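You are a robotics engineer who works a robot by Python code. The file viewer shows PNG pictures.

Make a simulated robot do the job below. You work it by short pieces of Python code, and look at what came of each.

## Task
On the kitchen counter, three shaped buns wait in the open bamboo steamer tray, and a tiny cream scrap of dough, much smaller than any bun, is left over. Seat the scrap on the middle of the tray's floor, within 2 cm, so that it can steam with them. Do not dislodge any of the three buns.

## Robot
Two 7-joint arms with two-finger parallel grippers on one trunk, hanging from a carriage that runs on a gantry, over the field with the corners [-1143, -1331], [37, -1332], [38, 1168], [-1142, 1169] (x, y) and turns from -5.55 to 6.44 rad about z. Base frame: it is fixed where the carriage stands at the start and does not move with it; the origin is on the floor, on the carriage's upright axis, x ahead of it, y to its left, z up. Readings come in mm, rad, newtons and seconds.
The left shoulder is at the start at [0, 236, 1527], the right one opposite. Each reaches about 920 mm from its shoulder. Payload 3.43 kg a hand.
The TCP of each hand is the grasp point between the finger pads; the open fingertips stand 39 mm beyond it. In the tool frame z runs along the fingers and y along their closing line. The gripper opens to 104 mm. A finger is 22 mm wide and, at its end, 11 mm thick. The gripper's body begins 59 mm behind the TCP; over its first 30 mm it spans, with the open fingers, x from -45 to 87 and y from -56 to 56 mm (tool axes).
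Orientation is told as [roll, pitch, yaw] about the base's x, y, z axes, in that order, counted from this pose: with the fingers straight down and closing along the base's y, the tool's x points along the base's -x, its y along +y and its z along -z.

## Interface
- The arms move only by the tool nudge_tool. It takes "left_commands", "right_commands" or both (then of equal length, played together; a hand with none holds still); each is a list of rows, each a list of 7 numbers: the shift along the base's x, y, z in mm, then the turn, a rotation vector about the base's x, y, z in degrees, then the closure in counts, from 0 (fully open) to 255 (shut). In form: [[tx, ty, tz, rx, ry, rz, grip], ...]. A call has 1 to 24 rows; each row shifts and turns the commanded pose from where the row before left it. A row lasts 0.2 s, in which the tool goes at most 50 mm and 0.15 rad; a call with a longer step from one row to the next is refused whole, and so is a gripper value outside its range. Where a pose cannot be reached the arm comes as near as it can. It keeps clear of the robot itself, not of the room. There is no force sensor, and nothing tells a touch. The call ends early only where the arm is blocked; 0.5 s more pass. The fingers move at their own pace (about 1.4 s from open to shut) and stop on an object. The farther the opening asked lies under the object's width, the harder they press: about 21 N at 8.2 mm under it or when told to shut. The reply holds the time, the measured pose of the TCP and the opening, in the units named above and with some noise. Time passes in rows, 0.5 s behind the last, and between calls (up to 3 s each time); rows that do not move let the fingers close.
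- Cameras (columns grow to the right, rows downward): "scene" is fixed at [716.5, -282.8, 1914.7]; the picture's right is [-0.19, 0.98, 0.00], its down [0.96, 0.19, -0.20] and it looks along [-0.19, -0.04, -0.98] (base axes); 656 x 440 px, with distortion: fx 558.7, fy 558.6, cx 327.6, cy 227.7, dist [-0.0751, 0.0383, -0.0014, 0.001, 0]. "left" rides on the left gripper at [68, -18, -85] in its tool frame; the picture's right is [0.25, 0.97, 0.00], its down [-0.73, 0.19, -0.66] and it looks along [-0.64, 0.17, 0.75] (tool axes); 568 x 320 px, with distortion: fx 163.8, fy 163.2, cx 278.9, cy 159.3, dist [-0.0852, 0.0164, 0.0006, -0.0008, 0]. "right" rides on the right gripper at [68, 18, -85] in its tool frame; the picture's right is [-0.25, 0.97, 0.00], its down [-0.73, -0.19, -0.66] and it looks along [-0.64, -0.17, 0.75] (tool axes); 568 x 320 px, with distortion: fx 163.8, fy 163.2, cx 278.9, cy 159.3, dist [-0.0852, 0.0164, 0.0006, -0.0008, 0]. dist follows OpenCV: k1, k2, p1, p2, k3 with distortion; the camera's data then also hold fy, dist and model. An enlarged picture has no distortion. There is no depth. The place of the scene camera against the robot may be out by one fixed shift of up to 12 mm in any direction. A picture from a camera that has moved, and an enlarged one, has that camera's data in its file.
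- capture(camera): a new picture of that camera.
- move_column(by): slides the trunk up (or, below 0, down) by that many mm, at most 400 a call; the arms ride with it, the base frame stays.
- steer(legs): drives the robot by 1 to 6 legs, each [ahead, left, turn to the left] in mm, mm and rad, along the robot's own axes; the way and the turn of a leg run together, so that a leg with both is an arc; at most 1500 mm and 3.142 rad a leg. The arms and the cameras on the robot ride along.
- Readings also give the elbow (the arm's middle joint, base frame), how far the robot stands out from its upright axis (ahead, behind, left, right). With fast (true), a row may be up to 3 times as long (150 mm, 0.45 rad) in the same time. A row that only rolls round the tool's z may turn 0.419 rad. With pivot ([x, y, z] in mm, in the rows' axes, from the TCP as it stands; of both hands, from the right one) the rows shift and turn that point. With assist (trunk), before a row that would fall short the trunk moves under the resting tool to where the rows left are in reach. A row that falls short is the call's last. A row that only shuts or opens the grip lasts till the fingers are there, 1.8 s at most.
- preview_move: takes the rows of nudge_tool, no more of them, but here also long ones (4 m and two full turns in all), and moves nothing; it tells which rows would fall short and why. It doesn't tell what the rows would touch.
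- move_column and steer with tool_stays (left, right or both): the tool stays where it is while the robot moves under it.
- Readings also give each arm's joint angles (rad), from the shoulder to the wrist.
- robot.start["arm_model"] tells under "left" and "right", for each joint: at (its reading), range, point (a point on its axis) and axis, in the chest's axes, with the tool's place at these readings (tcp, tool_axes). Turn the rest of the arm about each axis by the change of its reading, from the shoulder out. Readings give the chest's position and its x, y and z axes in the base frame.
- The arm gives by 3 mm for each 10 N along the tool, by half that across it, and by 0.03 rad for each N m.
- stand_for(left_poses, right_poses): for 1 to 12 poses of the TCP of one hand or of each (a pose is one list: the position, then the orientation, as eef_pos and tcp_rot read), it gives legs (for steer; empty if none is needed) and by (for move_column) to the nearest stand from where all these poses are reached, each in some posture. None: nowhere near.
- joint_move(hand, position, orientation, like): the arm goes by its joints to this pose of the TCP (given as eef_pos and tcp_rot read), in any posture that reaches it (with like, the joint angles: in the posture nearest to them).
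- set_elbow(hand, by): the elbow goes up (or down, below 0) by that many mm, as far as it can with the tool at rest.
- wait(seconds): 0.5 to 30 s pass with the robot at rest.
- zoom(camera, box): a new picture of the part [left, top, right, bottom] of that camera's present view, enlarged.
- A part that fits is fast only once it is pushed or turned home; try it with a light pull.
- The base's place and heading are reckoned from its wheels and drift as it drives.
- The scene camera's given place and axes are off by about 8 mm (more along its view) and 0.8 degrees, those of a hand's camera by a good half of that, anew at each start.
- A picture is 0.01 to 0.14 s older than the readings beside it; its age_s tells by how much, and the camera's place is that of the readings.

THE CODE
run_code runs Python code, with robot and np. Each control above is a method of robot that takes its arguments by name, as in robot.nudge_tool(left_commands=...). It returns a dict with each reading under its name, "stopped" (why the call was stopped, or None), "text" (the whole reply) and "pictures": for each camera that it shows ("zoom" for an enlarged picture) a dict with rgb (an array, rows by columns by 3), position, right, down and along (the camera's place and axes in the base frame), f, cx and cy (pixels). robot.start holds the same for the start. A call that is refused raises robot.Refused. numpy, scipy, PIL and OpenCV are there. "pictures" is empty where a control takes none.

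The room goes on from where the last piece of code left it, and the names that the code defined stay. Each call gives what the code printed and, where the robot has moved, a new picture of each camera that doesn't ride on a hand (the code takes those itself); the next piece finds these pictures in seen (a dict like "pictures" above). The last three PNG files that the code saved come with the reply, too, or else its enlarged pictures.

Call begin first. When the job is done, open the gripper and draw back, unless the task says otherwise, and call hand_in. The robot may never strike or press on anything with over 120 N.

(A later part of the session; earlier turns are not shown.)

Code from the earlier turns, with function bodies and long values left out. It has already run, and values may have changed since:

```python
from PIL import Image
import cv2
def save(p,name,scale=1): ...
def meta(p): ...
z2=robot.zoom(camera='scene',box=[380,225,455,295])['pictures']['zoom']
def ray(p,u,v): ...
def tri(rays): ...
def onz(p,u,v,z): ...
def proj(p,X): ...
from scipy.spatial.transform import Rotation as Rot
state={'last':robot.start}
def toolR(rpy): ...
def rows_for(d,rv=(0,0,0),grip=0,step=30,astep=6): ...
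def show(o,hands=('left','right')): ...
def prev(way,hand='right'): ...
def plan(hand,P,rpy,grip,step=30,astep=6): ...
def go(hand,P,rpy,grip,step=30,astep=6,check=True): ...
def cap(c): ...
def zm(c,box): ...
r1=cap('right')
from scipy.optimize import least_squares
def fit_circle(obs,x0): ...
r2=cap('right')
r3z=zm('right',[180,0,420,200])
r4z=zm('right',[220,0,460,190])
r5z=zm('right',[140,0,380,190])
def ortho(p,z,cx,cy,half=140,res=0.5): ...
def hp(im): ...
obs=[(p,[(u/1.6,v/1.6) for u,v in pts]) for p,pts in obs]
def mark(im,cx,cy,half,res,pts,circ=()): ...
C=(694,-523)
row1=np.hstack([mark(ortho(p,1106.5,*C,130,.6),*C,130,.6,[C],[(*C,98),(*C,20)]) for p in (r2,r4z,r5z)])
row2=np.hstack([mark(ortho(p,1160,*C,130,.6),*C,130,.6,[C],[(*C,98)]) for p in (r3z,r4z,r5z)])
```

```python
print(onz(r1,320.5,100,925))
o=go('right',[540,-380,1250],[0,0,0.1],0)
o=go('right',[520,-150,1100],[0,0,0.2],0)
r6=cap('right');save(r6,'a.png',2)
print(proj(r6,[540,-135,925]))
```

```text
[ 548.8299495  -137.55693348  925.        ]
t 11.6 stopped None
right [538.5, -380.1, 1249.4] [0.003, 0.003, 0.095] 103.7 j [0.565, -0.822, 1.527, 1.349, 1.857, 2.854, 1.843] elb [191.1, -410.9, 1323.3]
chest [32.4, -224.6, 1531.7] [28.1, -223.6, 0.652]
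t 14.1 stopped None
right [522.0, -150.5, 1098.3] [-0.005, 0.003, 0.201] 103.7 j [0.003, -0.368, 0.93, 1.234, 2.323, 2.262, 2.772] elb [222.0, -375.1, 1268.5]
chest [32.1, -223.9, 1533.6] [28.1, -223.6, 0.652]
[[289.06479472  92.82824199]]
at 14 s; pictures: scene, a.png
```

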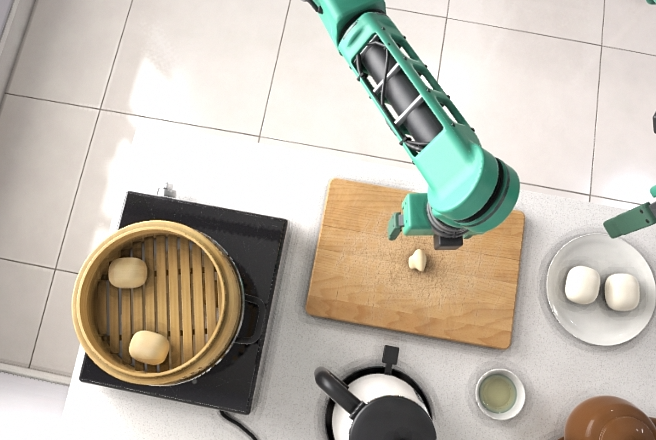

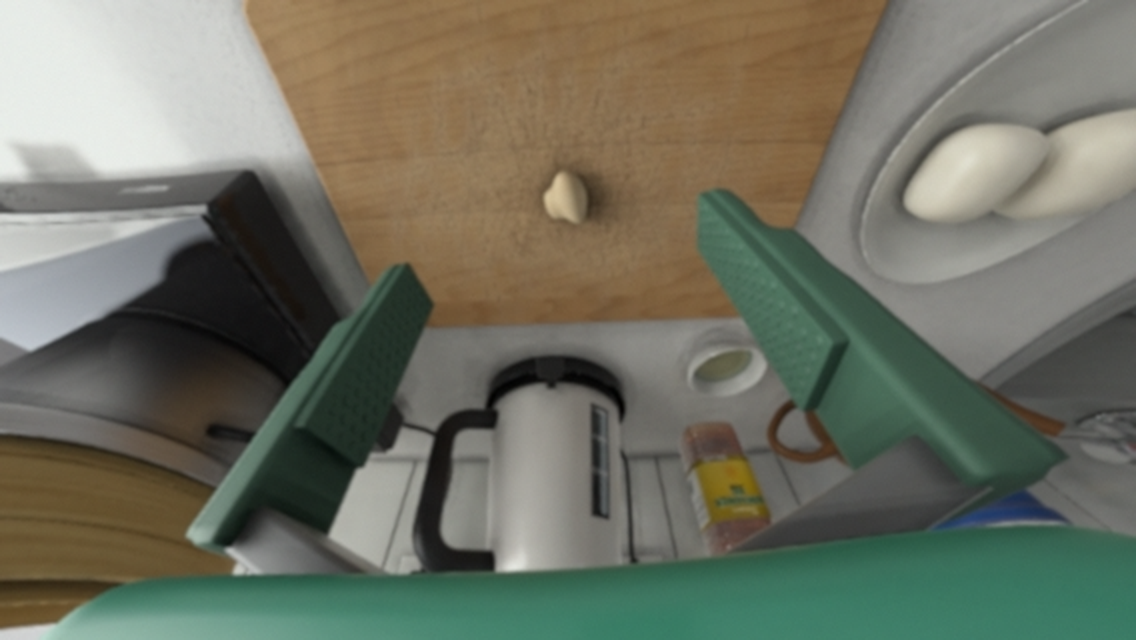

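```python
def zat(c,X,half=45):
    p=cap(c);u,v=proj(p,X)[0]
    W,H=(656,440) if c=='scene' else (568,320)
    box=[int(max(0,u-half*1.6)),int(max(0,v-half)),int(min(W,u+half*1.6)),int(min(H,v+half))]
    return zm(c,box)
SX=np.array([548,-142,925.])
v0=zat('right',SX,35)
o=go('right',[535,-205,1030],[0,0,0.2],0);v1=zat('right',SX,40)
o=go('right',[535,-110,1030],[0,0,0.1],0);v2=zat('right',SX,40)
o=go('right',[490,-150,1030],[0,0,0.1],0);v3=zat('right',SX,40)
Image.fromarray(np.vstack([np.hstack([v0['rgb'],v1['rgb']]),np.hstack([v2['rgb'],v3['rgb']])])).save('a.png')
for z in range(900,930,2):
    A=[hp(ortho(p,z,515,-145,14,.3)) for p in (v0,v1,v2,v3)]
    c=np.corrcoef([x.ravel() for x in A]);print(z,np.round([c[0,1],c[0,2],c[1,2],c[0,3],c[1,3],c[2,3]],2))
```

```text
t 15.2 stopped None
right [535.6, -204.4, 1032.2] [0.008, -0.002, 0.199] 103.7 j [0.133, -0.391, 0.785, 1.279, 2.459, 2.053, 2.77] elb [209.2, -395.3, 1243.1]
chest [32.5, -224.4, 1529.4] [28.1, -223.6, 0.652]
t 16.8 stopped None
right [534.5, -112.2, 1030.3] [-0.007, -0.004, 0.102] 103.7 j [-0.051, -0.131, 0.628, 1.21, 2.409, 2.115, 3.014] elb [241.9, -354.6, 1227.7]
chest [31.9, -224.2, 1514.7] [28.1, -223.6, 0.652]
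t 17.7 stopped None
right [490.7, -149.6, 1029.9] [0.003, 0.002, 0.103] 103.7 j [-0.044, -0.351, 0.672, 1.408, 2.402, 2.149, 2.988] elb [200.0, -390.9, 1223.2]
chest [32.1, -224.1, 1514.7] [28.1, -223.6, 0.652]
900 [-0.02 -0.05  0.75  0.14 -0.02 -0.03]
902 [-0.03 -0.03  0.76  0.22 -0.01  0.  ]
904 [-0.02 -0.    0.75  0.23  0.02  0.04]
906 [-0.01  0.02  0.73  0.18  0.03  0.05]
908 [0.01 0.03 0.72 0.08 0.01 0.03]
910 [ 0.03  0.01  0.71  0.   -0.02  0.  ]
912 [ 0.04 -0.03  0.71 -0.06 -0.05 -0.05]
914 [ 0.06 -0.07  0.68 -0.07 -0.03 -0.06]
916 [ 0.12 -0.07  0.52 -0.05  0.01 -0.07]
918 [ 0.19 -0.01  0.18 -0.   -0.   -0.1 ]
920 [ 0.17  0.08  0.06  0.05 -0.   -0.15]
922 [ 0.13  0.14  0.13  0.11  0.02 -0.13]
924 [ 0.08  0.13  0.16  0.15  0.09 -0.03]
926 [0.05 0.02 0.18 0.16 0.12 0.07]
928 [-0.05 -0.1   0.11  0.1   0.07  0.13]
at 18 s; pictures: scene, a.png
```

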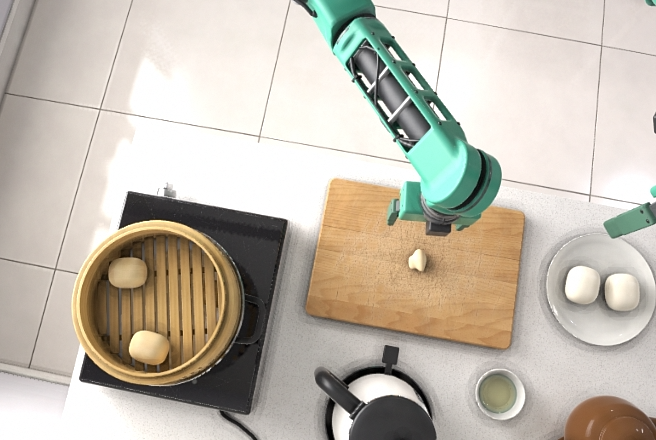

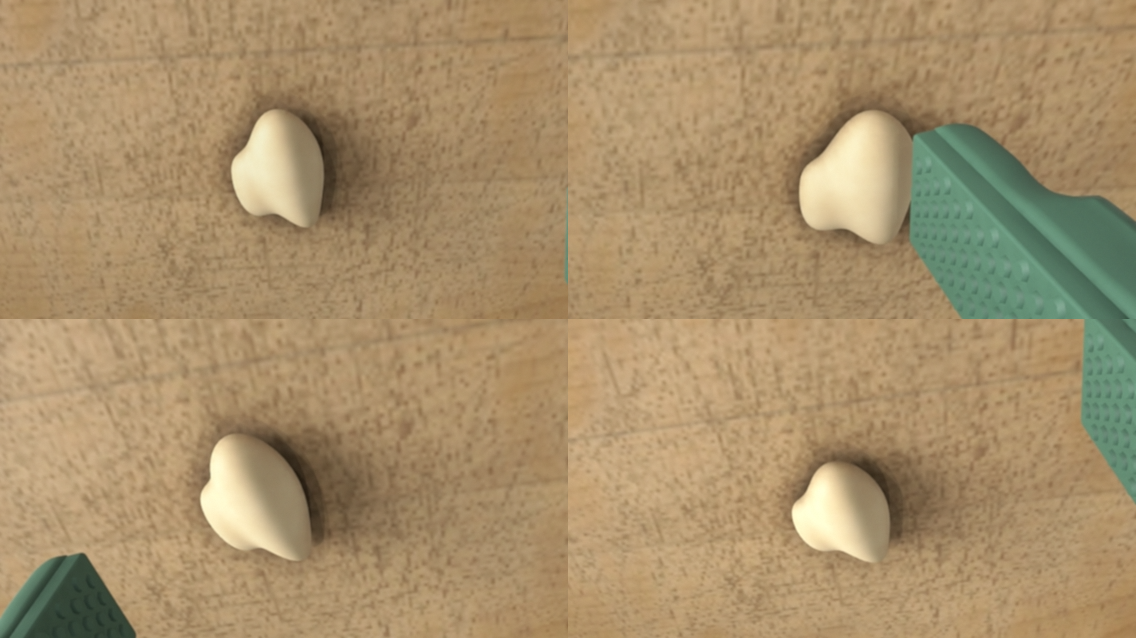

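```python
def hp2(im,s=1.5,S=8):
    g=cv2.cvtColor(im,cv2.COLOR_RGB2GRAY).astype(np.float32);return cv2.GaussianBlur(g,(0,0),s)-cv2.GaussianBlur(g,(0,0),S)
V=[v0,v1,v2,v3]
for c in [(520,-118),(522,-172),(545,-183),(515,-145)]:
    z=915;res=.25
    T=hp2(ortho(v0,z,*c,10,res));rays=[ray(v0,*proj(v0,[*c,z])[0])];sc=[]
    for p in V[1:]:
        I=hp2(ortho(p,z,*c,18,res));m=cv2.matchTemplate(I,T,cv2.TM_CCOEFF_NORMED)
        _,mx,_,loc=cv2.minMaxLoc(m);dx=loc[1]*res-8;dy=loc[0]*res-8;sc.append((round(mx,2),dx,dy))
        if mx>.45: rays.append(ray(p,*proj(p,[c[0]+dx,c[1]+dy,z])[0]))
    print(c,sc,tri(rays) if len(rays)>1 else None)
print('tip',tri([ray(v0,306,226),ray(v1,882-568,243),ray(v2,300,560-320),ray(v3,876-568,562-320)]))
print('near',tri([ray(v0,277,110),ray(v1,874-568,110),ray(v2,232,433-320),ray(v3,838-568,461-320)]))
print('left',tri([ray(v0,232,175),ray(v1,799-568,195),ray(v2,201,503-320),ray(v3,792-568,515-320)]))
print('ctr',tri([ray(v0,281,169),ray(v1,862-568,180),ray(v2,257,497-320),ray(v3,843-568,512-320)]))
Image.fromarray(np.hstack([mark(ortho(p,925,545,-140,35,.25),545,-140,35,.25,[(545,-140),(555,-140),(545,-130)]) for p in V])).save('a.png')
```

```text
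(520, -118) [(0.23, -0.75, -8.0), (0.25, 5.75, -8.0), (0.26, 4.75, -2.75)] None
(522, -172) [(0.84, 0.75, 7.75), (0.29, -1.0, -7.25), (0.3, 1.25, 0.0)] (array([ 515.07122679, -169.36365286,  941.82473197]), [np.float64(0.03397786123092961), np.float64(0.03397786123089091)])
(545, -183) [(0.88, 2.0, 7.25), (0.21, -8.0, 3.5), (0.28, 0.0, -5.75)] (array([ 535.95442541, -179.31232317,  941.79777031]), [np.float64(0.12042812604405177), np.float64(0.12042812604401175)])
(515, -145) [(0.4, 0.25, 8.0), (0.24, 6.5, -5.75), (0.28, -2.25, -5.0)] None
tip (array([ 555.859556  , -137.06044955,  959.7303661 ]), [np.float64(0.7409796954864063), np.float64(0.6989817455776283), np.float64(0.9857845247347912), np.float64(0.7323088570614618)])
near (array([ 518.31770643, -145.46617709,  957.08875344]), [np.float64(1.0845911526951597), np.float64(0.9797320756625616), np.float64(1.690201937482528), np.float64(1.4013400352132979)])
left (array([ 539.5294839 , -161.76468281,  952.74845661]), [np.float64(1.4251995047880985), np.float64(3.0407632183927826), np.float64(3.014796507072266), np.float64(0.9288222730663881)])
ctr (array([ 537.29237471, -145.10884035,  955.81282034]), [np.float64(1.112450967455769), np.float64(0.8776577388609202), np.float64(1.5110859141340984), np.float64(0.4789977269145326)])
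at 18 s; pictures: a.png
```

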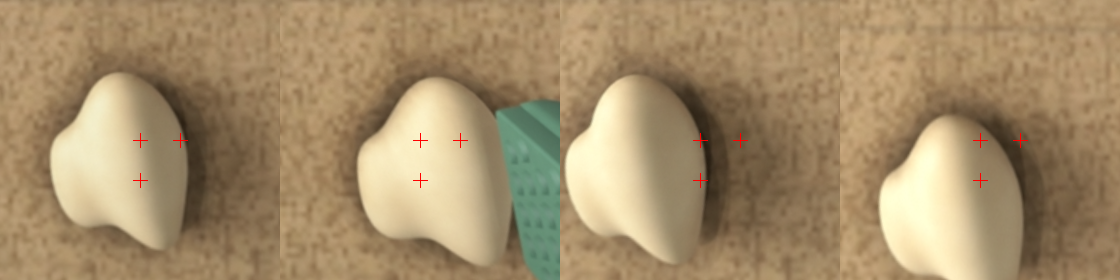

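```python
for c in [(520,-118),(522,-172),(545,-180),(505,-145),(548,-115),(570,-160)]:
    z=942;res=.25
    T=hp2(ortho(v0,z,*c,8,res));rays=[ray(v0,*proj(v0,[*c,z])[0])];sc=[]
    for p in V[1:]:
        I=hp2(ortho(p,z,*c,16,res));m=cv2.matchTemplate(I,T,cv2.TM_CCOEFF_NORMED)
        _,mx,_,loc=cv2.minMaxLoc(m);dx=loc[1]*res-8;dy=loc[0]*res-8;sc.append((round(mx,2),dx,dy))
        if mx>.5: rays.append(ray(p,*proj(p,[c[0]+dx,c[1]+dy,z])[0]))
    print(c,sc,np.round(tri(rays)[0],1) if len(rays)>1 else None)
Cs=(537,-146)
Image.fromarray(np.hstack([mark(ortho(p,955,*Cs,35,.25),*Cs,35,.25,[Cs,(Cs[0]+10,Cs[1]),(Cs[0],Cs[1]+10)]) for p in V+[z2]][:4])).save('a.png')
print(robot.preview_move(right_commands=plan('right',[537,-146,984],[0,0,0.22],0))['text'])
print(robot.preview_move(left_commands=plan('left',[480,40,1100],[0,0,-0.9],0))['text'])
```

```text
(520, -118) [(0.89, 0.0, 0.5), (0.93, -0.75, -3.25), (0.94, 2.5, -0.5)] [ 517.9 -119.8  948.6]
(522, -172) [(0.96, 0.0, -0.25), (0.97, -0.75, -4.25), (0.97, 2.5, -1.25)] [ 519.7 -172.4  949.1]
(545, -180) [(0.96, 0.5, -0.25), (0.96, -0.5, -4.25), (0.95, 2.75, -1.25)] [ 542.1 -180.1  949. ]
(505, -145) [(0.46, 0.25, 0.25), (0.73, -0.75, -3.75), (0.98, 2.25, -0.75)] [ 501.9 -145.3  953.3]
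(548, -115) [(0.28, 7.75, -2.25), (0.95, -0.5, -3.25), (0.92, 2.75, -0.5)] [ 543.1 -116.8  952.3]
(570, -160) [(0.96, 0.75, 0.0), (0.97, -0.25, -4.0), (0.93, 3.25, -1.0)] [ 566.4 -160.7  949. ]
every row is in reach
every row is in reach
at 18 s; pictures: scene, a.png
```

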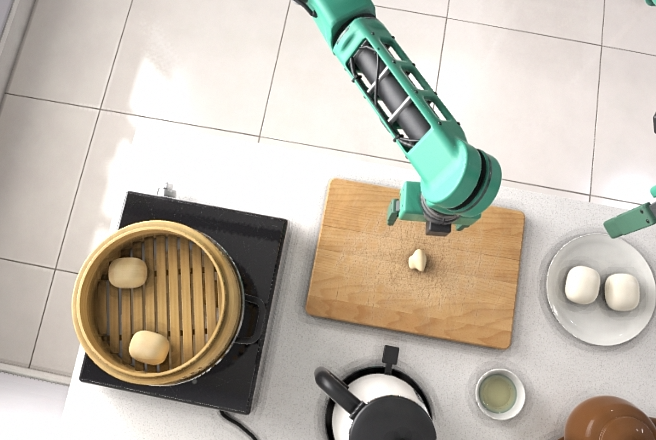

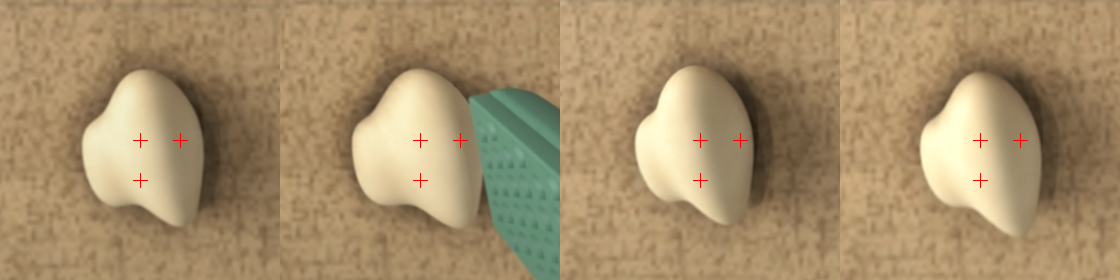

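```python
print('corner',tri([ray(r1,238.5,114),ray(r3z,641/1.6,121/1.6),ray(r5z,690/1.6,135/1.6)]))
o=go('right',[520,-147,1050],[0,0,0.22],0)
def grip(hand,g):
    o=robot.nudge_tool(**{hand+'_commands':[[0,0,0,0,0,0,g]]});show(o,(hand,));return o
F={}
for g in (0,125,190,255):
    o=grip('right',g) if g else o
    o=robot.wait(seconds=0.5)
    F[g]=(o,zm('right',[180,70,400,194]))
Image.fromarray(np.vstack([np.hstack([F[0][1]['rgb'],F[125][1]['rgb']]),np.hstack([F[190][1]['rgb'],F[255][1]['rgb']])])).save('a.png')
o=grip('right',125)
```

```text
corner (array([ 657.93866182, -327.15530397,  952.43069339]), [np.float64(0.4384142249390678), np.float64(1.0790959724412914), np.float64(1.4780087493191705)])
t 18.6 stopped None
right [518.5, -146.9, 1049.4] [0.004, 0.005, 0.217] 103.7 j [-0.003, -0.286, 0.717, 1.318, 2.381, 2.183, 2.813] elb [218.1, -376.5, 1235.1]
chest [33.5, -223.0, 1520.2] [28.1, -223.6, 0.652]
t 20.5 stopped None
right [518.8, -147.0, 1048.9] [0.004, 0.005, 0.217] 53.4 j [-0.003, -0.284, 0.716, 1.318, 2.381, 2.182, 2.815] elb [218.1, -376.5, 1235.1]
chest [33.6, -223.0, 1520.2] [28.1, -223.6, 0.652]
t 22.0 stopped None
right [518.8, -147.0, 1048.9] [0.004, 0.005, 0.217] 25.8 j [-0.003, -0.284, 0.716, 1.318, 2.381, 2.182, 2.815] elb [218.1, -376.5, 1235.1]
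chest [33.6, -223.0, 1520.2] [28.1, -223.6, 0.652]
t 23.5 stopped None
right [518.8, -147.0, 1048.9] [0.004, 0.005, 0.217] 0.0 j [-0.003, -0.284, 0.716, 1.318, 2.381, 2.182, 2.815] elb [218.1, -376.5, 1235.1]
chest [33.6, -223.0, 1520.2] [28.1, -223.6, 0.652]
t 25.2 stopped None
right [518.8, -147.0, 1048.9] [0.004, 0.005, 0.217] 52.8 j [-0.003, -0.284, 0.716, 1.318, 2.381, 2.182, 2.815] elb [218.1, -376.5, 1235.1]
chest [33.6, -223.0, 1520.2] [28.1, -223.6, 0.652]
at 25 s; pictures: scene, a.png
```

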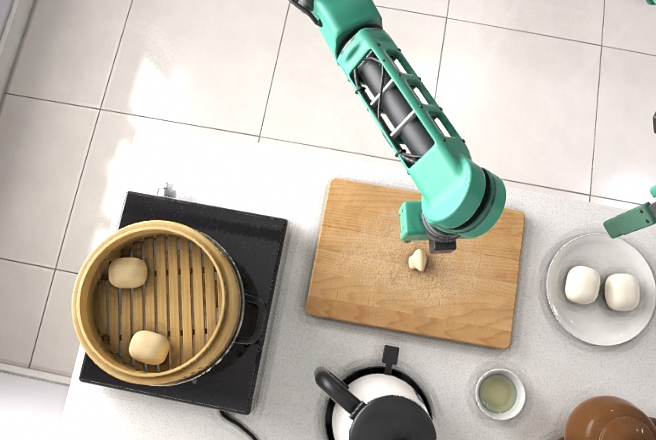

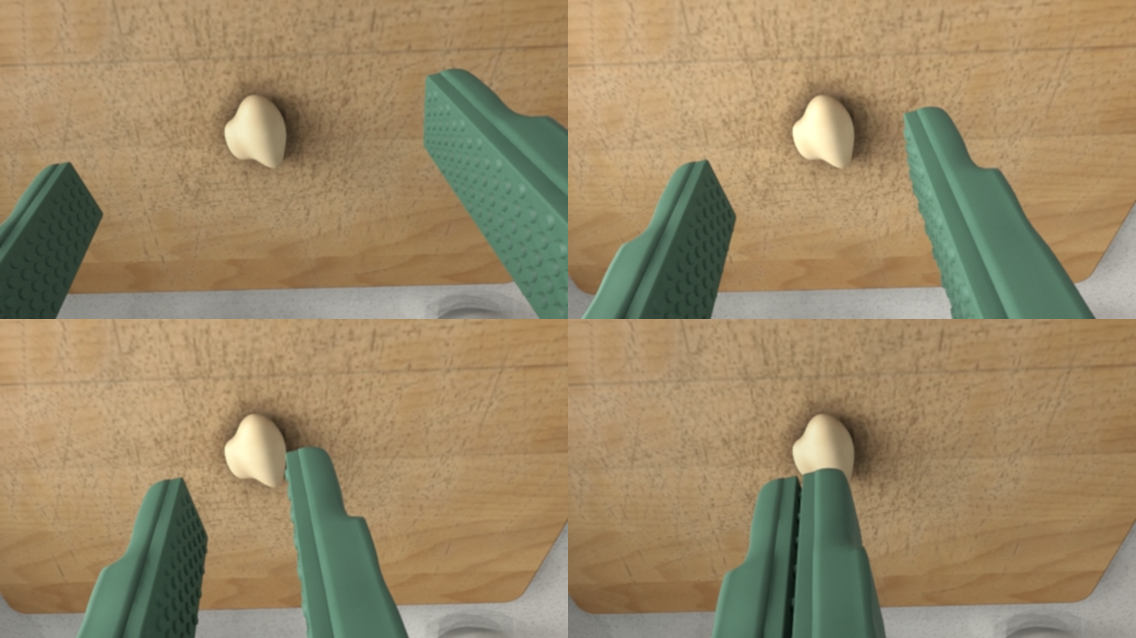

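```python
def intool(o,p,u,v,axis,val,hand='right'):
    R=toolR(o[hand+'_tcp_rot']);t=np.array(o[hand+'_eef_pos'])
    a,d=ray(p,u,v);a=R.T@(a-t);d=R.T@d
    return np.round(a+d*(val-a[axis])/d[axis],1)
for g,Ln,Lf,Rn,Rf in [(0,(71,163),(103,214),(427,76),(424,147)),(125,(139,160),(168,215),(337,113),None),(190,(182,158),(208,218),(287,133),None)]:
    o,p=F[g];gap=o['right_finger_gap']
    print(g,gap,'x-plane',intool(o,p,*Ln,0,11),intool(o,p,*Lf,0,-11),intool(o,p,*Rn,0,11), intool(o,p,*Rf,0,-11) if Rf else '')
    print('    y-plane',intool(o,p,*Ln,1,-gap/2),intool(o,p,*Lf,1,-gap/2),intool(o,p,*Rn,1,gap/2), intool(o,p,*Rf,1,gap/2) if Rf else '')
p=F[125][1]
print(onz(p,826-568,131,956))
```

```text
0 103.7 x-plane [ 11.  -71.4  45. ] [-11.  -68.2  39.5] [11.  59.  44.4] [-11.   56.4  37.4]
    y-plane [ 24.1 -51.8  15.9] [  4.6 -51.8  15.3] [20.8 51.8 22.6] [-1.9 51.8 23.5]
125 53.4 x-plane [ 11.  -40.5  34.1] [-11.  -38.1  29.3] [11.  28.1 33.7] 
    y-plane [ 25.3 -26.7   4.9] [  5.9 -26.7   5.2] [18.1 26.7 19.4] 
190 25.8 x-plane [ 11.  -23.7  28.2] [-11.  -21.7  22.4] [11.  11.6 28.3] 
    y-plane [ 26.9 -12.9  -2.5] [  7.7 -12.9  -2.6] [27.9 12.9 -4.5] 
[ 536.45440923 -147.3758916   956.        ]
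at 25 s; pictures: none, as the robot has not moved
```

```python
CAL=[]
def calshot():
    o=robot.wait(seconds=0.5);state['last']=o
    p=zm('right',[150,10,410,156]);CAL.append((o,p))
calshot()
for P,rpy in [([525,-160,1060],[0,0,0.8]),([540,-170,1060],[0,0,1.35]),([520,-150,1060],[0.3,0,0.6]),([520,-150,1060],[-0.3,0,0.6]),([520,-150,1060],[0,0.3,0.5]),([540,-150,1060],[0,-0.22,0.5]),([510,-150,1120],[0,0,0.4])]:
    if go('right',P,rpy,125) is not None: calshot()
print(len(CAL))
ims=[ortho(p,949,538,-145,60,.4) for o,p in CAL]
while len(ims)<8: ims.append(ims[0]*0)
Image.fromarray(np.vstack([np.hstack(ims[:4]),np.hstack(ims[4:8])])).save('a.png')
```

```text
t 27.4 stopped None
right [525.4, -160.4, 1060.2] [-0.001, -0.003, 0.797] 52.8 j [0.024, -0.33, 0.794, 1.3, 2.363, 2.201, 2.192] elb [220.3, -377.9, 1239.8]
chest [33.6, -223.0, 1520.2] [28.1, -223.6, 0.652]
t 29.6 stopped None
right [539.0, -170.1, 1059.8] [-0.001, 0.0, 1.349] 52.8 j [0.065, -0.332, 0.843, 1.243, 2.379, 2.18, 1.611] elb [222.7, -378.3, 1245.1]
chest [33.5, -223.0, 1520.2] [28.1, -223.6, 0.652]
t 32.1 stopped None
right [519.0, -150.8, 1060.3] [0.299, -0.002, 0.601] 52.8 j [0.147, -0.288, 0.719, 1.323, 2.658, 2.217, 2.316] elb [225.1, -383.5, 1234.7]
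chest [33.6, -222.9, 1520.2] [28.1, -223.6, 0.652]
t 34.1 stopped None
right [519.4, -147.8, 1060.8] [-0.297, 0.002, 0.601] 52.8 j [-0.147, -0.276, 0.761, 1.255, 2.035, 2.25, 2.47] elb [221.8, -365.3, 1241.3]
chest [33.5, -223.0, 1520.2] [28.1, -223.6, 0.652]
t 36.1 stopped None
right [520.7, -149.9, 1059.1] [0.001, 0.301, 0.502] 52.8 j [0.019, -0.101, 0.806, 0.965, 2.131, 2.585, 2.227] elb [268.5, -338.9, 1264.5]
chest [33.1, -223.4, 1524.1] [28.1, -223.6, 0.652]
t 38.0 stopped None
right [542.6, -150.0, 1059.0] [-0.001, -0.219, 0.504] 52.8 j [0.016, -0.34, 0.625, 1.497, 2.503, 1.901, 2.66] elb [197.0, -399.0, 1227.0]
chest [33.2, -223.5, 1524.1] [28.1, -223.6, 0.652]
t 39.6 stopped None
right [508.4, -150.9, 1119.8] [0.003, -0.004, 0.398] 52.8 j [-0.014, -0.342, 0.826, 1.424, 2.203, 2.445, 2.466] elb [216.8, -378.9, 1247.7]
chest [33.0, -223.5, 1524.1] [28.1, -223.6, 0.652]
8
at 40 s; pictures: scene, a.png
```

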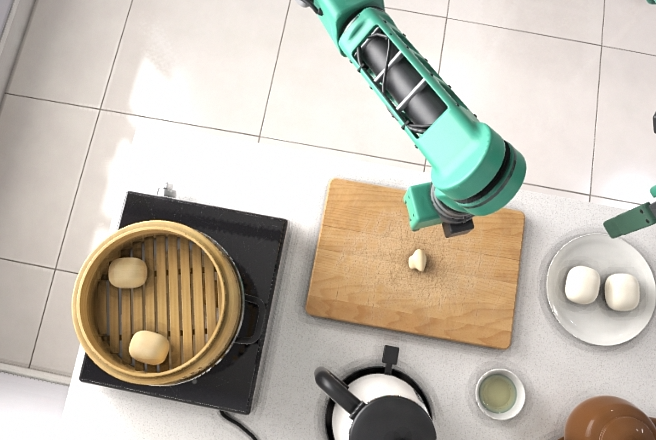

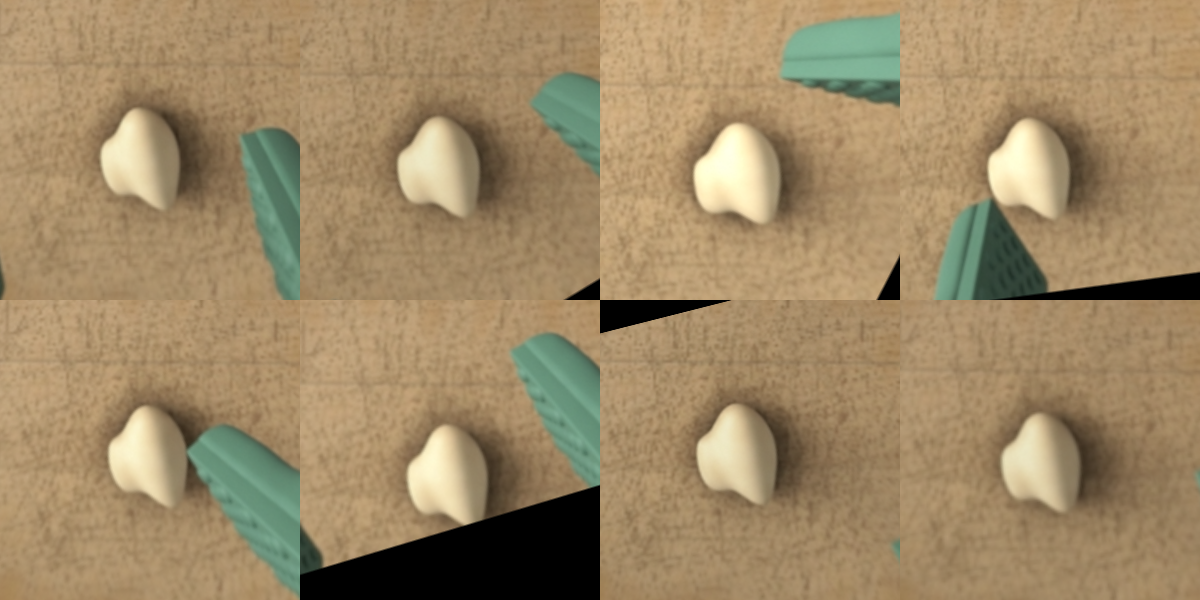

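```python
# nominal camera axes in tool frame
o,p=CAL[0];Rt=toolR(o['right_tcp_rot'])
def camR(p): return np.stack([p['right'],p['down'],p['along']],1)
Rtc=np.mean([toolR(o['right_tcp_rot']).T@camR(p) for o,p in CAL],0)
ttc=np.mean([toolR(o['right_tcp_rot']).T@(p['position']-np.array(o['right_eef_pos'])) for o,p in CAL],0)
print(Rtc.round(4),ttc.round(2))
def corr(p,x):
    Rc=camR(p);Rt=Rc@Rtc.T
    q=dict(p);q['position']=np.array(p['position'])+Rt@x[:3]
    Rn=Rt@Rot.from_rotvec(x[3:6]).as_matrix()@Rtc
    q['right'],q['down'],q['along']=Rn[:,0],Rn[:,1],Rn[:,2]
    return q
views=[p for o,p in CAL]+[v0,v1,v2,v3,F[0][1]]
ref=F[0][1]
x=np.array([-11,1.5,18,0,0,0.]);zb=931
for it in range(2):
    cv=[corr(p,x) for p in views];cr=corr(ref,x)
    tracks=[]
    for cx in range(500,600,16):
        for cy in range(-205,-80,16):
            if np.hypot(cx-549,cy+143)<36: continue
            res=.4;Tim=ortho(cr,zb,cx,cy,8,res)
            if (Tim[...,0]<=Tim[...,1]).any(): continue
            T=hp2(Tim,1.2,6);tr=[]
            for i,q in enumerate(cv):
                Im=ortho(q,zb,cx,cy,16,res)
                m=cv2.matchTemplate(hp2(Im,1.2,6),T,cv2.TM_CCOEFF_NORMED)
                _,mx,_,loc=cv2.minMaxLoc(m)
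                if mx>.72 and 0<loc[0]<m.shape[1]-1 and 0<loc[1]<m.shape[0]-1:
                    tr.append((i,proj(q,[cx+loc[1]*res-8,cy+loc[0]*res-8,zb])[0]))
            if len(tr)>=5: tracks.append(tr)
    def resid(y):
        cv=[corr(p,y) for p in views];out=[]
        for tr in tracks:
            P=np.array([onz(cv[i],*uv,y[6]) for i,uv in tr])[:,:2];out+=list((P-P.mean(0)).ravel())
        return np.array(out)
    s=least_squares(resid,np.r_[x,zb],loss='soft_l1',x_scale=[1,1,1,.005,.005,.005,1])
    x=s.x[:6];zb=s.x[6];print(len(tracks),np.bincount([i for tr in tracks for i,_ in tr]),s.x.round(4),np.std(s.fun))
XC=x
for g,Ln,Lf,Rn in [(0,(71,163),(103,214),(427,76)),(125,(139,160),(168,215),(337,113)),(190,(182,158),(208,218),(287,133))]:
    o,p=F[g];p=corr(p,XC);print(g,o['right_finger_gap'],intool(o,p,*Ln,0,10.5),intool(o,p,*Lf,0,-10.5),intool(o,p,*Rn,0,10.5))
w0,w1,w2,w3=[corr(p,XC) for p in V]
print('tip',tri([ray(w0,306,226),ray(w1,882-568,243),ray(w2,300,560-320),ray(w3,876-568,562-320)]))
print('near',tri([ray(w0,277,110),ray(w1,874-568,110),ray(w2,232,433-320),ray(w3,838-568,461-320)]))
print('left',tri([ray(w0,232,175),ray(w1,799-568,195),ray(w2,201,503-320),ray(w3,792-568,515-320)]))
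print('ctr',tri([ray(w0,281,169),ray(w1,862-568,180),ray(w2,257,497-320),ray(w3,843-568,512-320)]))
```

```text
[[-2.531e-01 -7.297e-01 -6.353e-01]
 [ 9.674e-01 -1.907e-01 -1.665e-01]
 [ 3.000e-04 -6.567e-01  7.542e-01]] [ 67.86  17.82 -85.45]
35 [28 31 31 28 29 14 31 35 28 14 17 31 31] [-1.216440e+01  1.852200e+00  1.751870e+01  2.000000e-03  1.240000e-02
  2.900000e-03  9.319585e+02] 0.7485567556797937
37 [28 32 31 29 31 14 33 37 25 15 17 31 33] [-1.188780e+01  1.809700e+00  1.734770e+01  1.600000e-03  1.220000e-02
  1.800000e-03  9.318481e+02] 0.7279497959508645
0 103.7 [ 10.5 -55.1  40.8] [-10.5 -55.3  40.6] [10.5 53.1 39.9]
125 53.4 [ 10.5 -29.3  31.4] [-10.5 -29.1  31.7] [10.5 27.6 30.9]
190 25.8 [ 10.5 -15.2  26.4] [-10.5 -14.9  25.6] [10.5 13.9 26.4]
tip (array([ 564.17197957, -134.35871234,  942.92664777]), [np.float64(1.0187496021565676), np.float64(0.7357263543101148), np.float64(0.6826395087815207), np.float64(0.2897078258410457)])
near (array([ 526.99693848, -142.6203369 ,  940.7592644 ]), [np.float64(1.03740566467126), np.float64(1.001334531216217), np.float64(1.4223315513566308), np.float64(1.1038491207586838)])
left (array([ 547.88121744, -158.78722983,  936.31829872]), [np.float64(1.5134658838346473), np.float64(3.251923978161529), np.float64(2.5231332979545993), np.float64(1.0516056898203379)])
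ctr (array([ 545.74699103, -142.30153191,  939.2915963 ]), [np.float64(1.2524464718582722), np.float64(1.0160948813544228), np.float64(1.0584458282902807), np.float64(0.09462507706499933)])
at 40 s; pictures: none, as the robot has not moved
```

```python
cc=lambda p:corr(p,XC)
q2,q3,q4,q5=[cc(p) for p in (r2,r3z,r4z,r5z)]
for z in np.arange(1082,1098,1.5):
    A=[hp(ortho(p,z,694,-523,30)) for p in (q3,q4,q5,q2)]
    c=np.corrcoef([x.ravel() for x in A]);print(z,np.round([c[0,1],c[0,2],c[1,2],c[0,3]],2))
obs=[(q3,[(450,113),(350,160),(560,147),(625,230),(283,250)]),(q4,[(560,22),(400,90),(300,205),(668,70),(717,170)]),(q5,[(400,138),(300,180),(243,290),(520,170),(610,260),(620,370)])]
obs=[(p,[(u/1.6,v/1.6) for u,v in pts]) for p,pts in obs]
fc=fit_circle(obs,[700,-530,1145,100]);print(fc)
bunA=tri([ray(q3,341/1.6,273/1.6),ray(q4,343/1.6,239/1.6),ray(q5,340/1.6,295/1.6)])[0]
bunB=tri([ray(q3,454/1.6,379/1.6),ray(q5,478/1.6,406/1.6),ray(q2,299,116)])[0];print(bunA,bunB)
# visual hull of the scrap
cv=[cc(p) for p in views]
def mask(p):
    im=np.asarray(p['rgb']).astype(np.uint8).copy()
    X=np.array([547,-143,940.]);u,v=proj(p,X)[0];rad=p['f']*26/np.dot(X-p['position'],p['along'])
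    yy,xx=np.mgrid[:im.shape[0],:im.shape[1]];rr=np.hypot(xx-u,yy-v)
    m=np.full(im.shape[:2],cv2.GC_BGD,np.uint8);m[rr<rad*1.15]=cv2.GC_PR_BGD;m[rr<rad*.6]=cv2.GC_PR_FGD;m[rr<rad*.4]=cv2.GC_FGD
    green=im[...,1]>im[...,0]
    m[green]=cv2.GC_BGD
    cv2.grabCut(im,m,None,np.zeros((1,65)),np.zeros((1,65)),4,cv2.GC_INIT_WITH_MASK)
    return ((m==1)|(m==3)),green
Cs=(547,-143)
Image.fromarray(np.hstack([mark(ortho(cc(p),939,*Cs,30,.2),*Cs,30,.2,[Cs,(Cs[0]+10,Cs[1]),(Cs[0],Cs[1]+10)]) for p in (v0,v1,v2,CAL[3][1])])).save('a.png')
```

```text
1082.0 [ 0.38  0.66 -0.07  0.88]
1083.5 [0.5  0.78 0.14 0.9 ]
1085.0 [0.6  0.87 0.37 0.92]
1086.5 [0.68 0.93 0.57 0.93]
1088.0 [0.72 0.96 0.68 0.95]
1089.5 [0.72 0.95 0.67 0.96]
1091.0 [0.68 0.91 0.52 0.97]
1092.5 [0.6  0.84 0.3  0.97]
1094.0 [0.49 0.74 0.07 0.98]
1095.5 [ 0.36  0.61 -0.1   0.98]
1097.0 [ 0.24  0.47 -0.2   0.97]
(array([ 703.66472694, -521.52565657, 1142.58524264,   98.14226216]), array([ 2.3, -0.8, -0.4,  0.3, -1.3,  0.3, -1.6, -0.1, -2.1, -0.2,  1.2,
        0.1,  1.8, -0.3,  0.8, -0.1]))
[ 666.95892497 -576.87656283 1102.48192461] [ 766.66577921 -522.15242698 1100.85204951]
at 40 s; pictures: a.png
```

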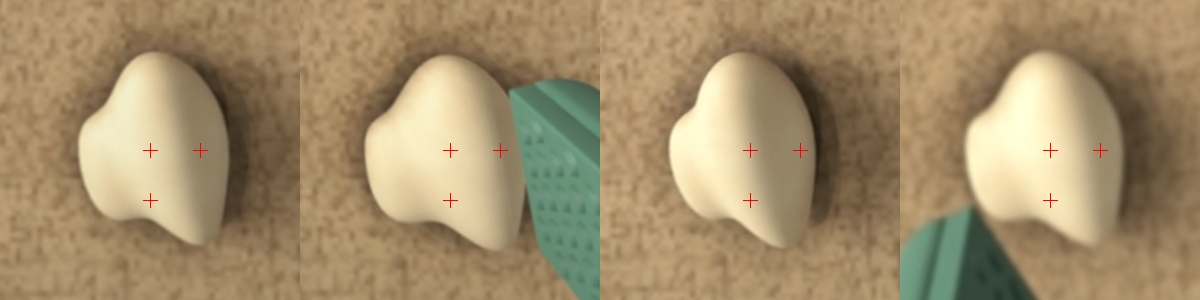

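```python
o=go('right',[547,-142.5,1030],[0,0,0.18],143)
o=go('right',[547,-142.5,988],[0,0,0.18],143,step=12)
o=robot.wait(seconds=0.5);show(o,('right',))
p=cc(zm('right',[200,70,360,180]));h1=p
save(p,'a.png',1.6)
Image.fromarray(mark(ortho(p,939,*Cs,30,.15),*Cs,30,.15,[Cs,(Cs[0]+10,Cs[1]),(Cs[0],Cs[1]+10)])).save('b.png')
```

```text
t 41.3 stopped None
right [547.7, -140.5, 1032.4] [-0.006, 0.002, 0.174] 45.5 j [0.017, -0.119, 0.552, 1.274, 2.409, 2.121, 2.869] elb [241.5, -364.0, 1232.8]
chest [33.1, -223.5, 1524.1] [28.1, -223.6, 0.652]
t 42.5 stopped None
right [544.8, -142.7, 986.0] [0.001, 0.006, 0.186] 45.5 j [0.023, -0.089, 0.466, 1.227, 2.505, 1.962, 2.941] elb [238.8, -363.9, 1224.7]
chest [33.0, -223.5, 1524.1] [28.1, -223.6, 0.652]
t 43.0 stopped None
right [544.8, -142.7, 986.3] [0.002, 0.004, 0.186] 45.5 j [0.023, -0.091, 0.466, 1.229, 2.505, 1.962, 2.943] elb [238.8, -363.9, 1224.7]
chest [33.1, -223.5, 1524.1] [28.1, -223.6, 0.652]
at 43 s; pictures: scene, a.png, b.png
```

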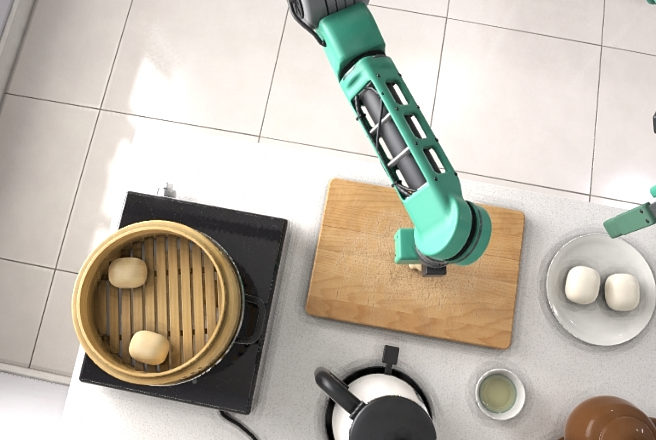

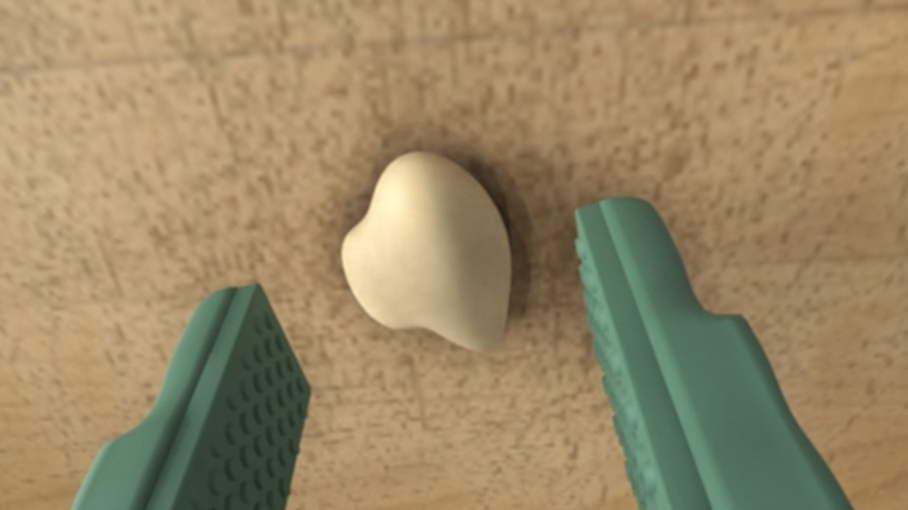

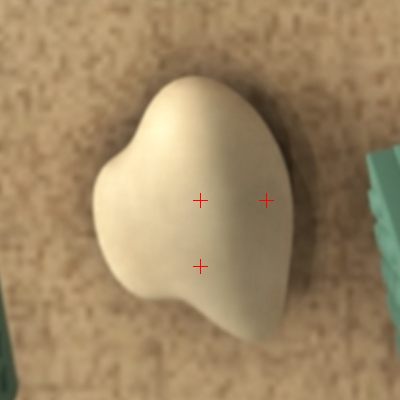

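```python
def rel(d,g,n=1,rv=(0,0,0),hand='right'):
    rows=[list(np.array(d,float)/n)+list(np.array(rv,float)/n)+[g] for _ in range(n)]
    o=robot.nudge_tool(**{hand+'_commands':rows});show(o,(hand,));return o
o=rel([3,-0.6,-18],143,3)
o=robot.wait(seconds=0.5);show(o,('right',))
dz=963-o['right_eef_pos'][2]
o=rel([548-o['right_eef_pos'][0],-143.3-o['right_eef_pos'][1],dz],143,2)
o=robot.wait(seconds=0.5);show(o,('right',))
h2=cc(zm('right',[200,80,360,190]));save(h2,'a.png',1.6)
```

```text
t 44.0 stopped None
right [549.3, -143.6, 968.3] [0.002, 0.004, 0.186] 45.5 j [0.03, -0.059, 0.429, 1.19, 2.536, 1.897, 2.969] elb [242.9, -361.8, 1223.7]
chest [33.1, -223.5, 1524.1] [28.1, -223.6, 0.652]
t 44.5 stopped None
right [549.1, -143.5, 968.3] [0.002, 0.004, 0.186] 45.5 j [0.03, -0.059, 0.429, 1.19, 2.536, 1.897, 2.969] elb [242.9, -361.8, 1223.7]
chest [33.1, -223.5, 1524.1] [28.1, -223.6, 0.652]
t 45.2 stopped None
right [548.1, -143.6, 964.5] [0.001, 0.004, 0.186] 45.5 j [0.028, -0.058, 0.421, 1.183, 2.545, 1.88, 2.978] elb [243.8, -361.0, 1223.6]
chest [33.1, -223.5, 1524.1] [28.1, -223.6, 0.652]
t 45.7 stopped None
right [548.1, -143.6, 964.6] [0.002, 0.004, 0.186] 45.5 j [0.028, -0.058, 0.421, 1.185, 2.545, 1.88, 2.978] elb [243.8, -361.0, 1223.6]
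chest [33.1, -223.5, 1524.1] [28.1, -223.6, 0.652]
at 46 s; pictures: scene, a.png
```

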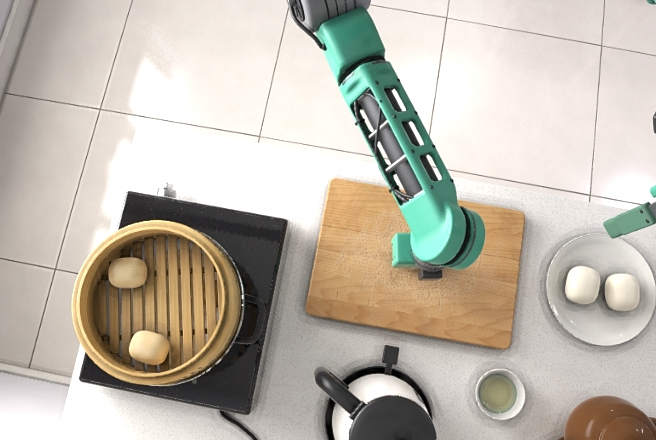

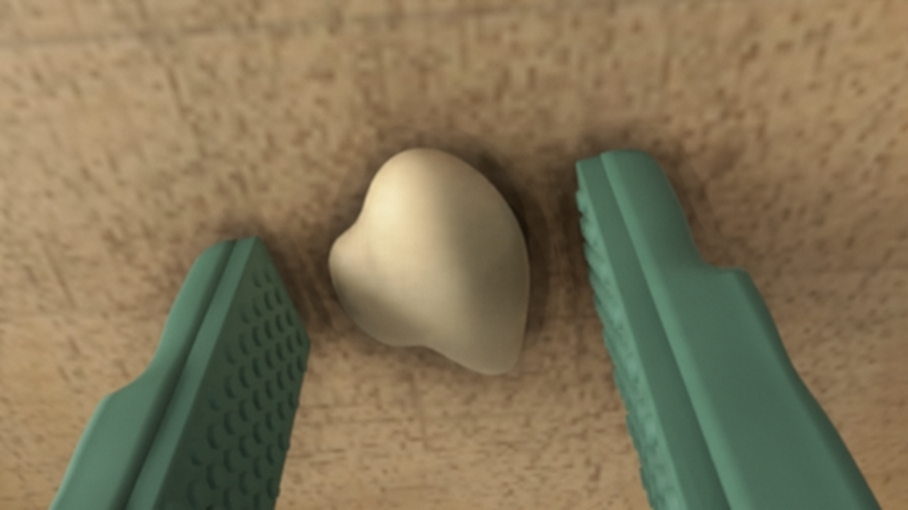

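```python
o=grip('right',168)
o=rel([0,0,-4.2],168,2)
o=robot.wait(seconds=0.5);show(o,('right',))
h3=cc(zm('right',[200,80,360,190]));save(h3,'a.png',1.6)
o=grip('right',198)
o=robot.wait(seconds=0.5);show(o,('right',))
h4=cc(zm('right',[200,80,360,190]));save(h4,'b.png',1.6)
```

```text
t 46.5 stopped None
right [548.1, -143.6, 964.6] [0.002, 0.004, 0.186] 35.4 j [0.028, -0.058, 0.421, 1.185, 2.545, 1.88, 2.978] elb [243.8, -361.0, 1223.6]
chest [33.1, -223.5, 1524.1] [28.1, -223.6, 0.652]
t 47.4 stopped None
right [548.0, -144.0, 959.4] [0.002, 0.004, 0.186] 35.4 j [0.028, -0.052, 0.412, 1.176, 2.553, 1.864, 2.986] elb [241.9, -364.0, 1222.3]
chest [33.1, -223.5, 1524.1] [28.1, -223.6, 0.652]
t 47.9 stopped None
right [548.2, -143.9, 959.5] [0.002, 0.004, 0.186] 35.4 j [0.028, -0.051, 0.412, 1.176, 2.553, 1.864, 2.986] elb [241.9, -364.0, 1222.3]
chest [33.1, -223.5, 1524.1] [28.1, -223.6, 0.652]
t 49.0 stopped None
right [548.2, -144.0, 959.4] [0.002, 0.004, 0.186] 21.1 j [0.028, -0.051, 0.412, 1.176, 2.553, 1.864, 2.986] elb [241.9, -364.0, 1222.3]
chest [33.1, -223.5, 1524.1] [28.1, -223.6, 0.652]
t 49.5 stopped None
right [548.2, -144.0, 959.5] [0.002, 0.004, 0.186] 21.1 j [0.028, -0.051, 0.412, 1.176, 2.553, 1.864, 2.986] elb [241.9, -364.0, 1222.3]
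chest [33.1, -223.5, 1524.1] [28.1, -223.6, 0.652]
at 50 s; pictures: scene, a.png, b.png
```

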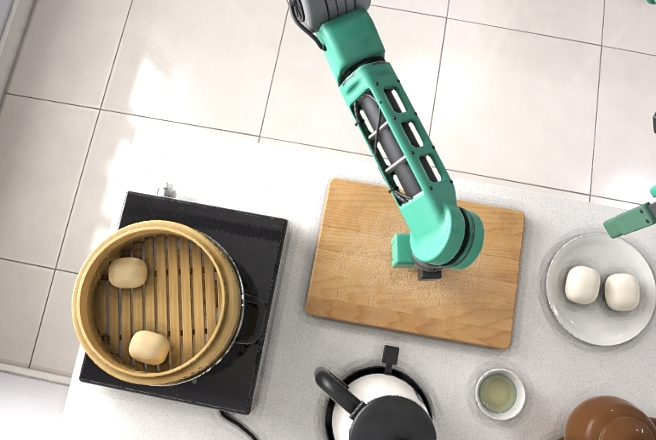

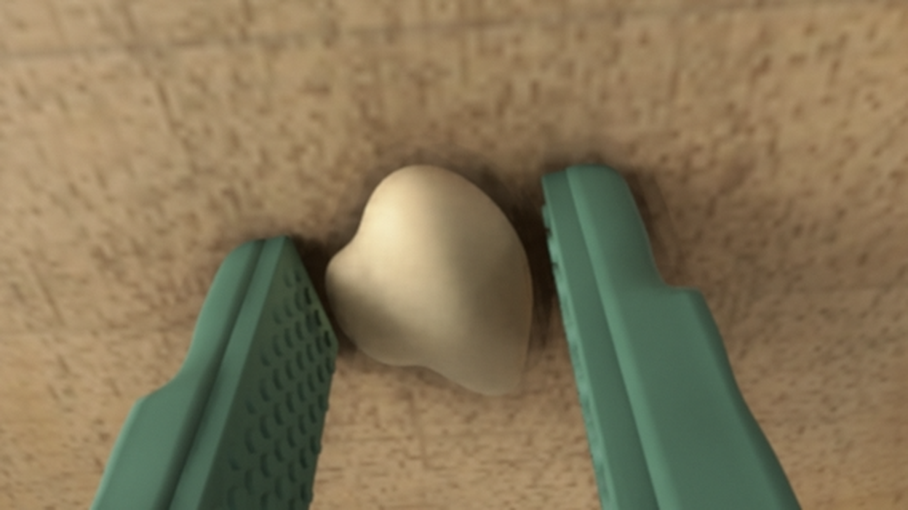

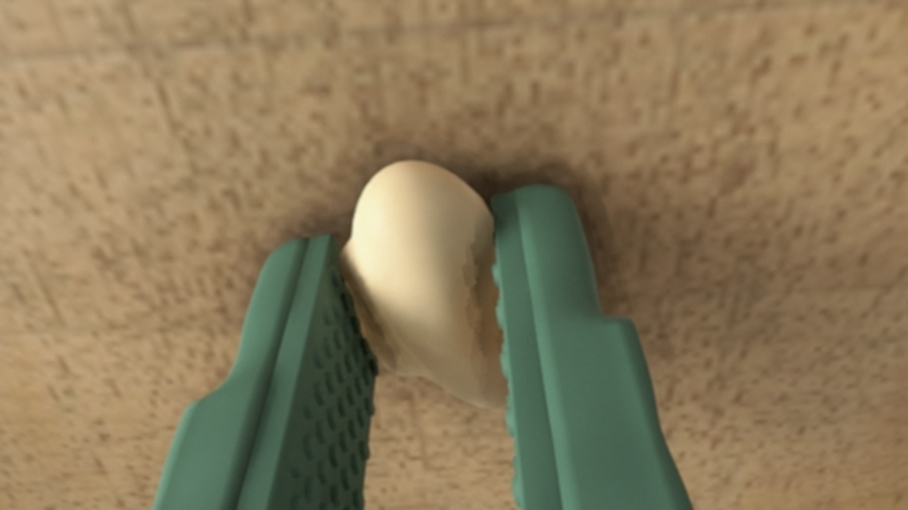

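```python
o=rel([0,0,20],198,5)
o=robot.wait(seconds=0.5);show(o,('right',))
h5=cc(zm('right',[200,80,360,190]));save(h5,'a.png',1.6)
```

```text
t 50.9 stopped None
right [548.0, -144.2, 979.6] [0.001, 0.004, 0.186] 21.1 j [0.028, -0.075, 0.447, 1.213, 2.519, 1.934, 2.951] elb [242.5, -363.2, 1226.6]
chest [33.1, -223.5, 1524.1] [28.1, -223.6, 0.652]
t 51.4 stopped None
right [548.0, -144.1, 979.5] [0.001, 0.004, 0.186] 21.1 j [0.028, -0.073, 0.447, 1.211, 2.519, 1.934, 2.951] elb [242.5, -363.2, 1226.6]
chest [33.1, -223.5, 1524.1] [28.1, -223.6, 0.652]
at 51 s; pictures: scene, a.png
```

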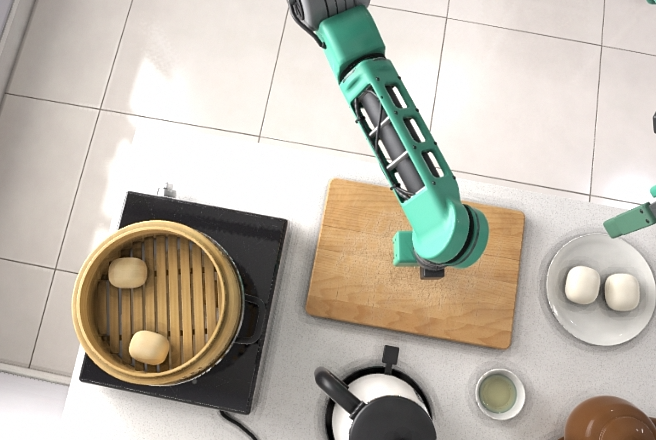

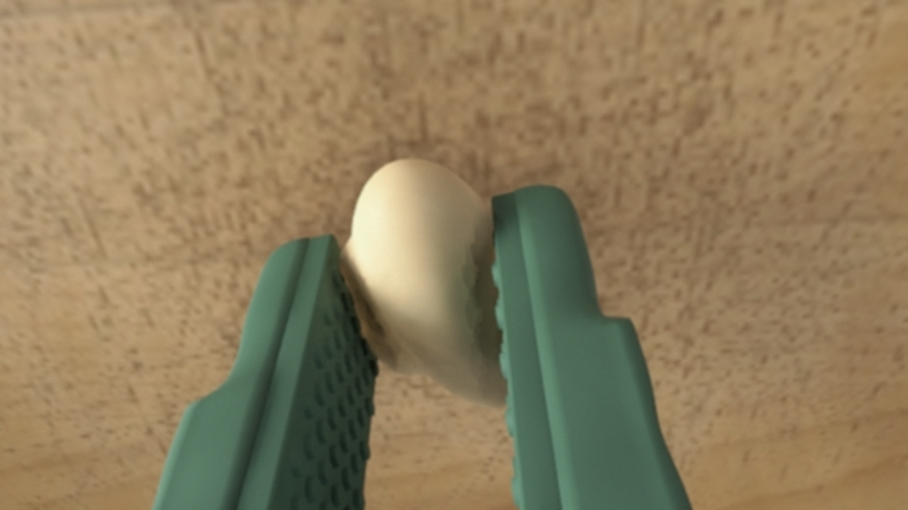

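```python
o=go('right',[548,-160,1100],[0,0,0.3],198,step=18)
o=go('right',[555,-250,1215],[0,0,0.4],198,step=18)
h6=cc(zm('right',[200,80,360,190]));save(h6,'a.png',1.2)
print(robot.preview_move(right_commands=plan('right',[600,-420,1215],[0,0,0.45],198)+rows_for([104,-101.5,0],grip=198)+rows_for([0,0,-100],grip=198))['text'])
```

```text
t 53.2 stopped None
right [546.7, -159.3, 1099.2] [0.002, -0.008, 0.296] 21.1 j [0.054, -0.209, 0.696, 1.374, 2.262, 2.358, 2.564] elb [236.4, -368.6, 1240.5]
chest [33.0, -223.5, 1524.1] [28.1, -223.6, 0.652]
t 55.4 stopped None
right [555.1, -251.0, 1216.4] [0.002, 0.003, 0.401] 21.1 j [0.251, -0.522, 1.258, 1.274, 1.993, 2.704, 1.988] elb [228.0, -387.0, 1299.9]
chest [32.8, -223.7, 1538.9] [28.1, -223.6, 0.652]
every row is in reach
at 55 s; pictures: scene, a.png
```

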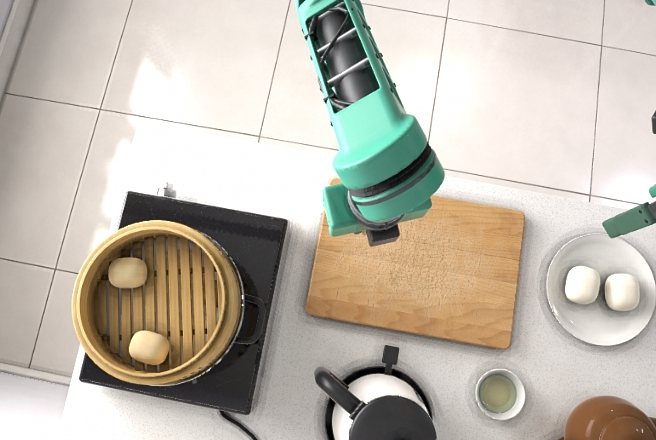

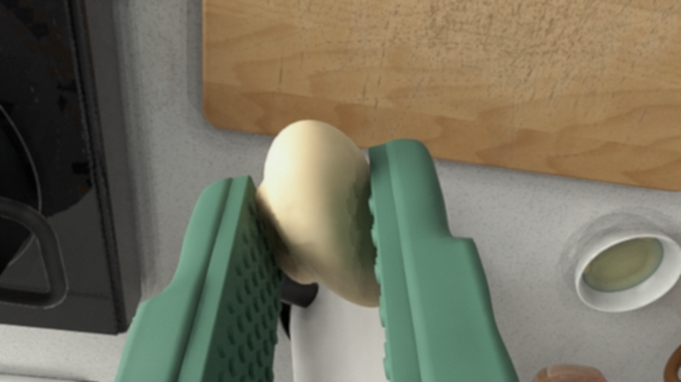

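```python
o=go('right',[600,-420,1215],[0,0,0.45],198,step=20)
o=go('right',[703,-521.5,1215],[0,0,0.45],198,step=18)
o=robot.wait(seconds=0.5);show(o,('right',))
t1=cc(zm('right',[150,0,430,158]));save(t1,'a.png',1.6)
TC=(703.7,-521.5)
t1w=cc(cap('right'))
Image.fromarray(np.hstack([mark(ortho(t1w,z,*TC,130,.5),*TC,130,.5,[TC],[(*TC,98),(*TC,20)]) for z in (1088.5,1142.6)])).save('b.png')
```

```text
t 57.7 stopped None
right [601.3, -419.5, 1214.7] [-0.002, 0.002, 0.45] 21.1 j [0.668, -0.518, 1.318, 1.164, 2.093, 2.58, 1.625] elb [237.9, -413.6, 1318.0]
chest [33.3, -223.8, 1545.4] [28.1, -223.6, 0.652]
t 60.1 stopped None
right [702.1, -521.6, 1211.3] [-0.004, 0.002, 0.448] 21.1 j [0.853, 0.058, 1.033, 0.812, 2.194, 2.447, 1.545] elb [341.5, -444.1, 1339.6]
chest [32.0, -222.5, 1542.1] [28.1, -223.6, 0.652]
t 60.6 stopped None
right [702.3, -521.5, 1211.4] [-0.004, 0.002, 0.448] 21.1 j [0.853, 0.056, 1.033, 0.813, 2.194, 2.445, 1.545] elb [341.5, -444.1, 1339.6]
chest [32.1, -222.5, 1542.1] [28.1, -223.6, 0.652]
at 61 s; pictures: scene, a.png, b.png
```

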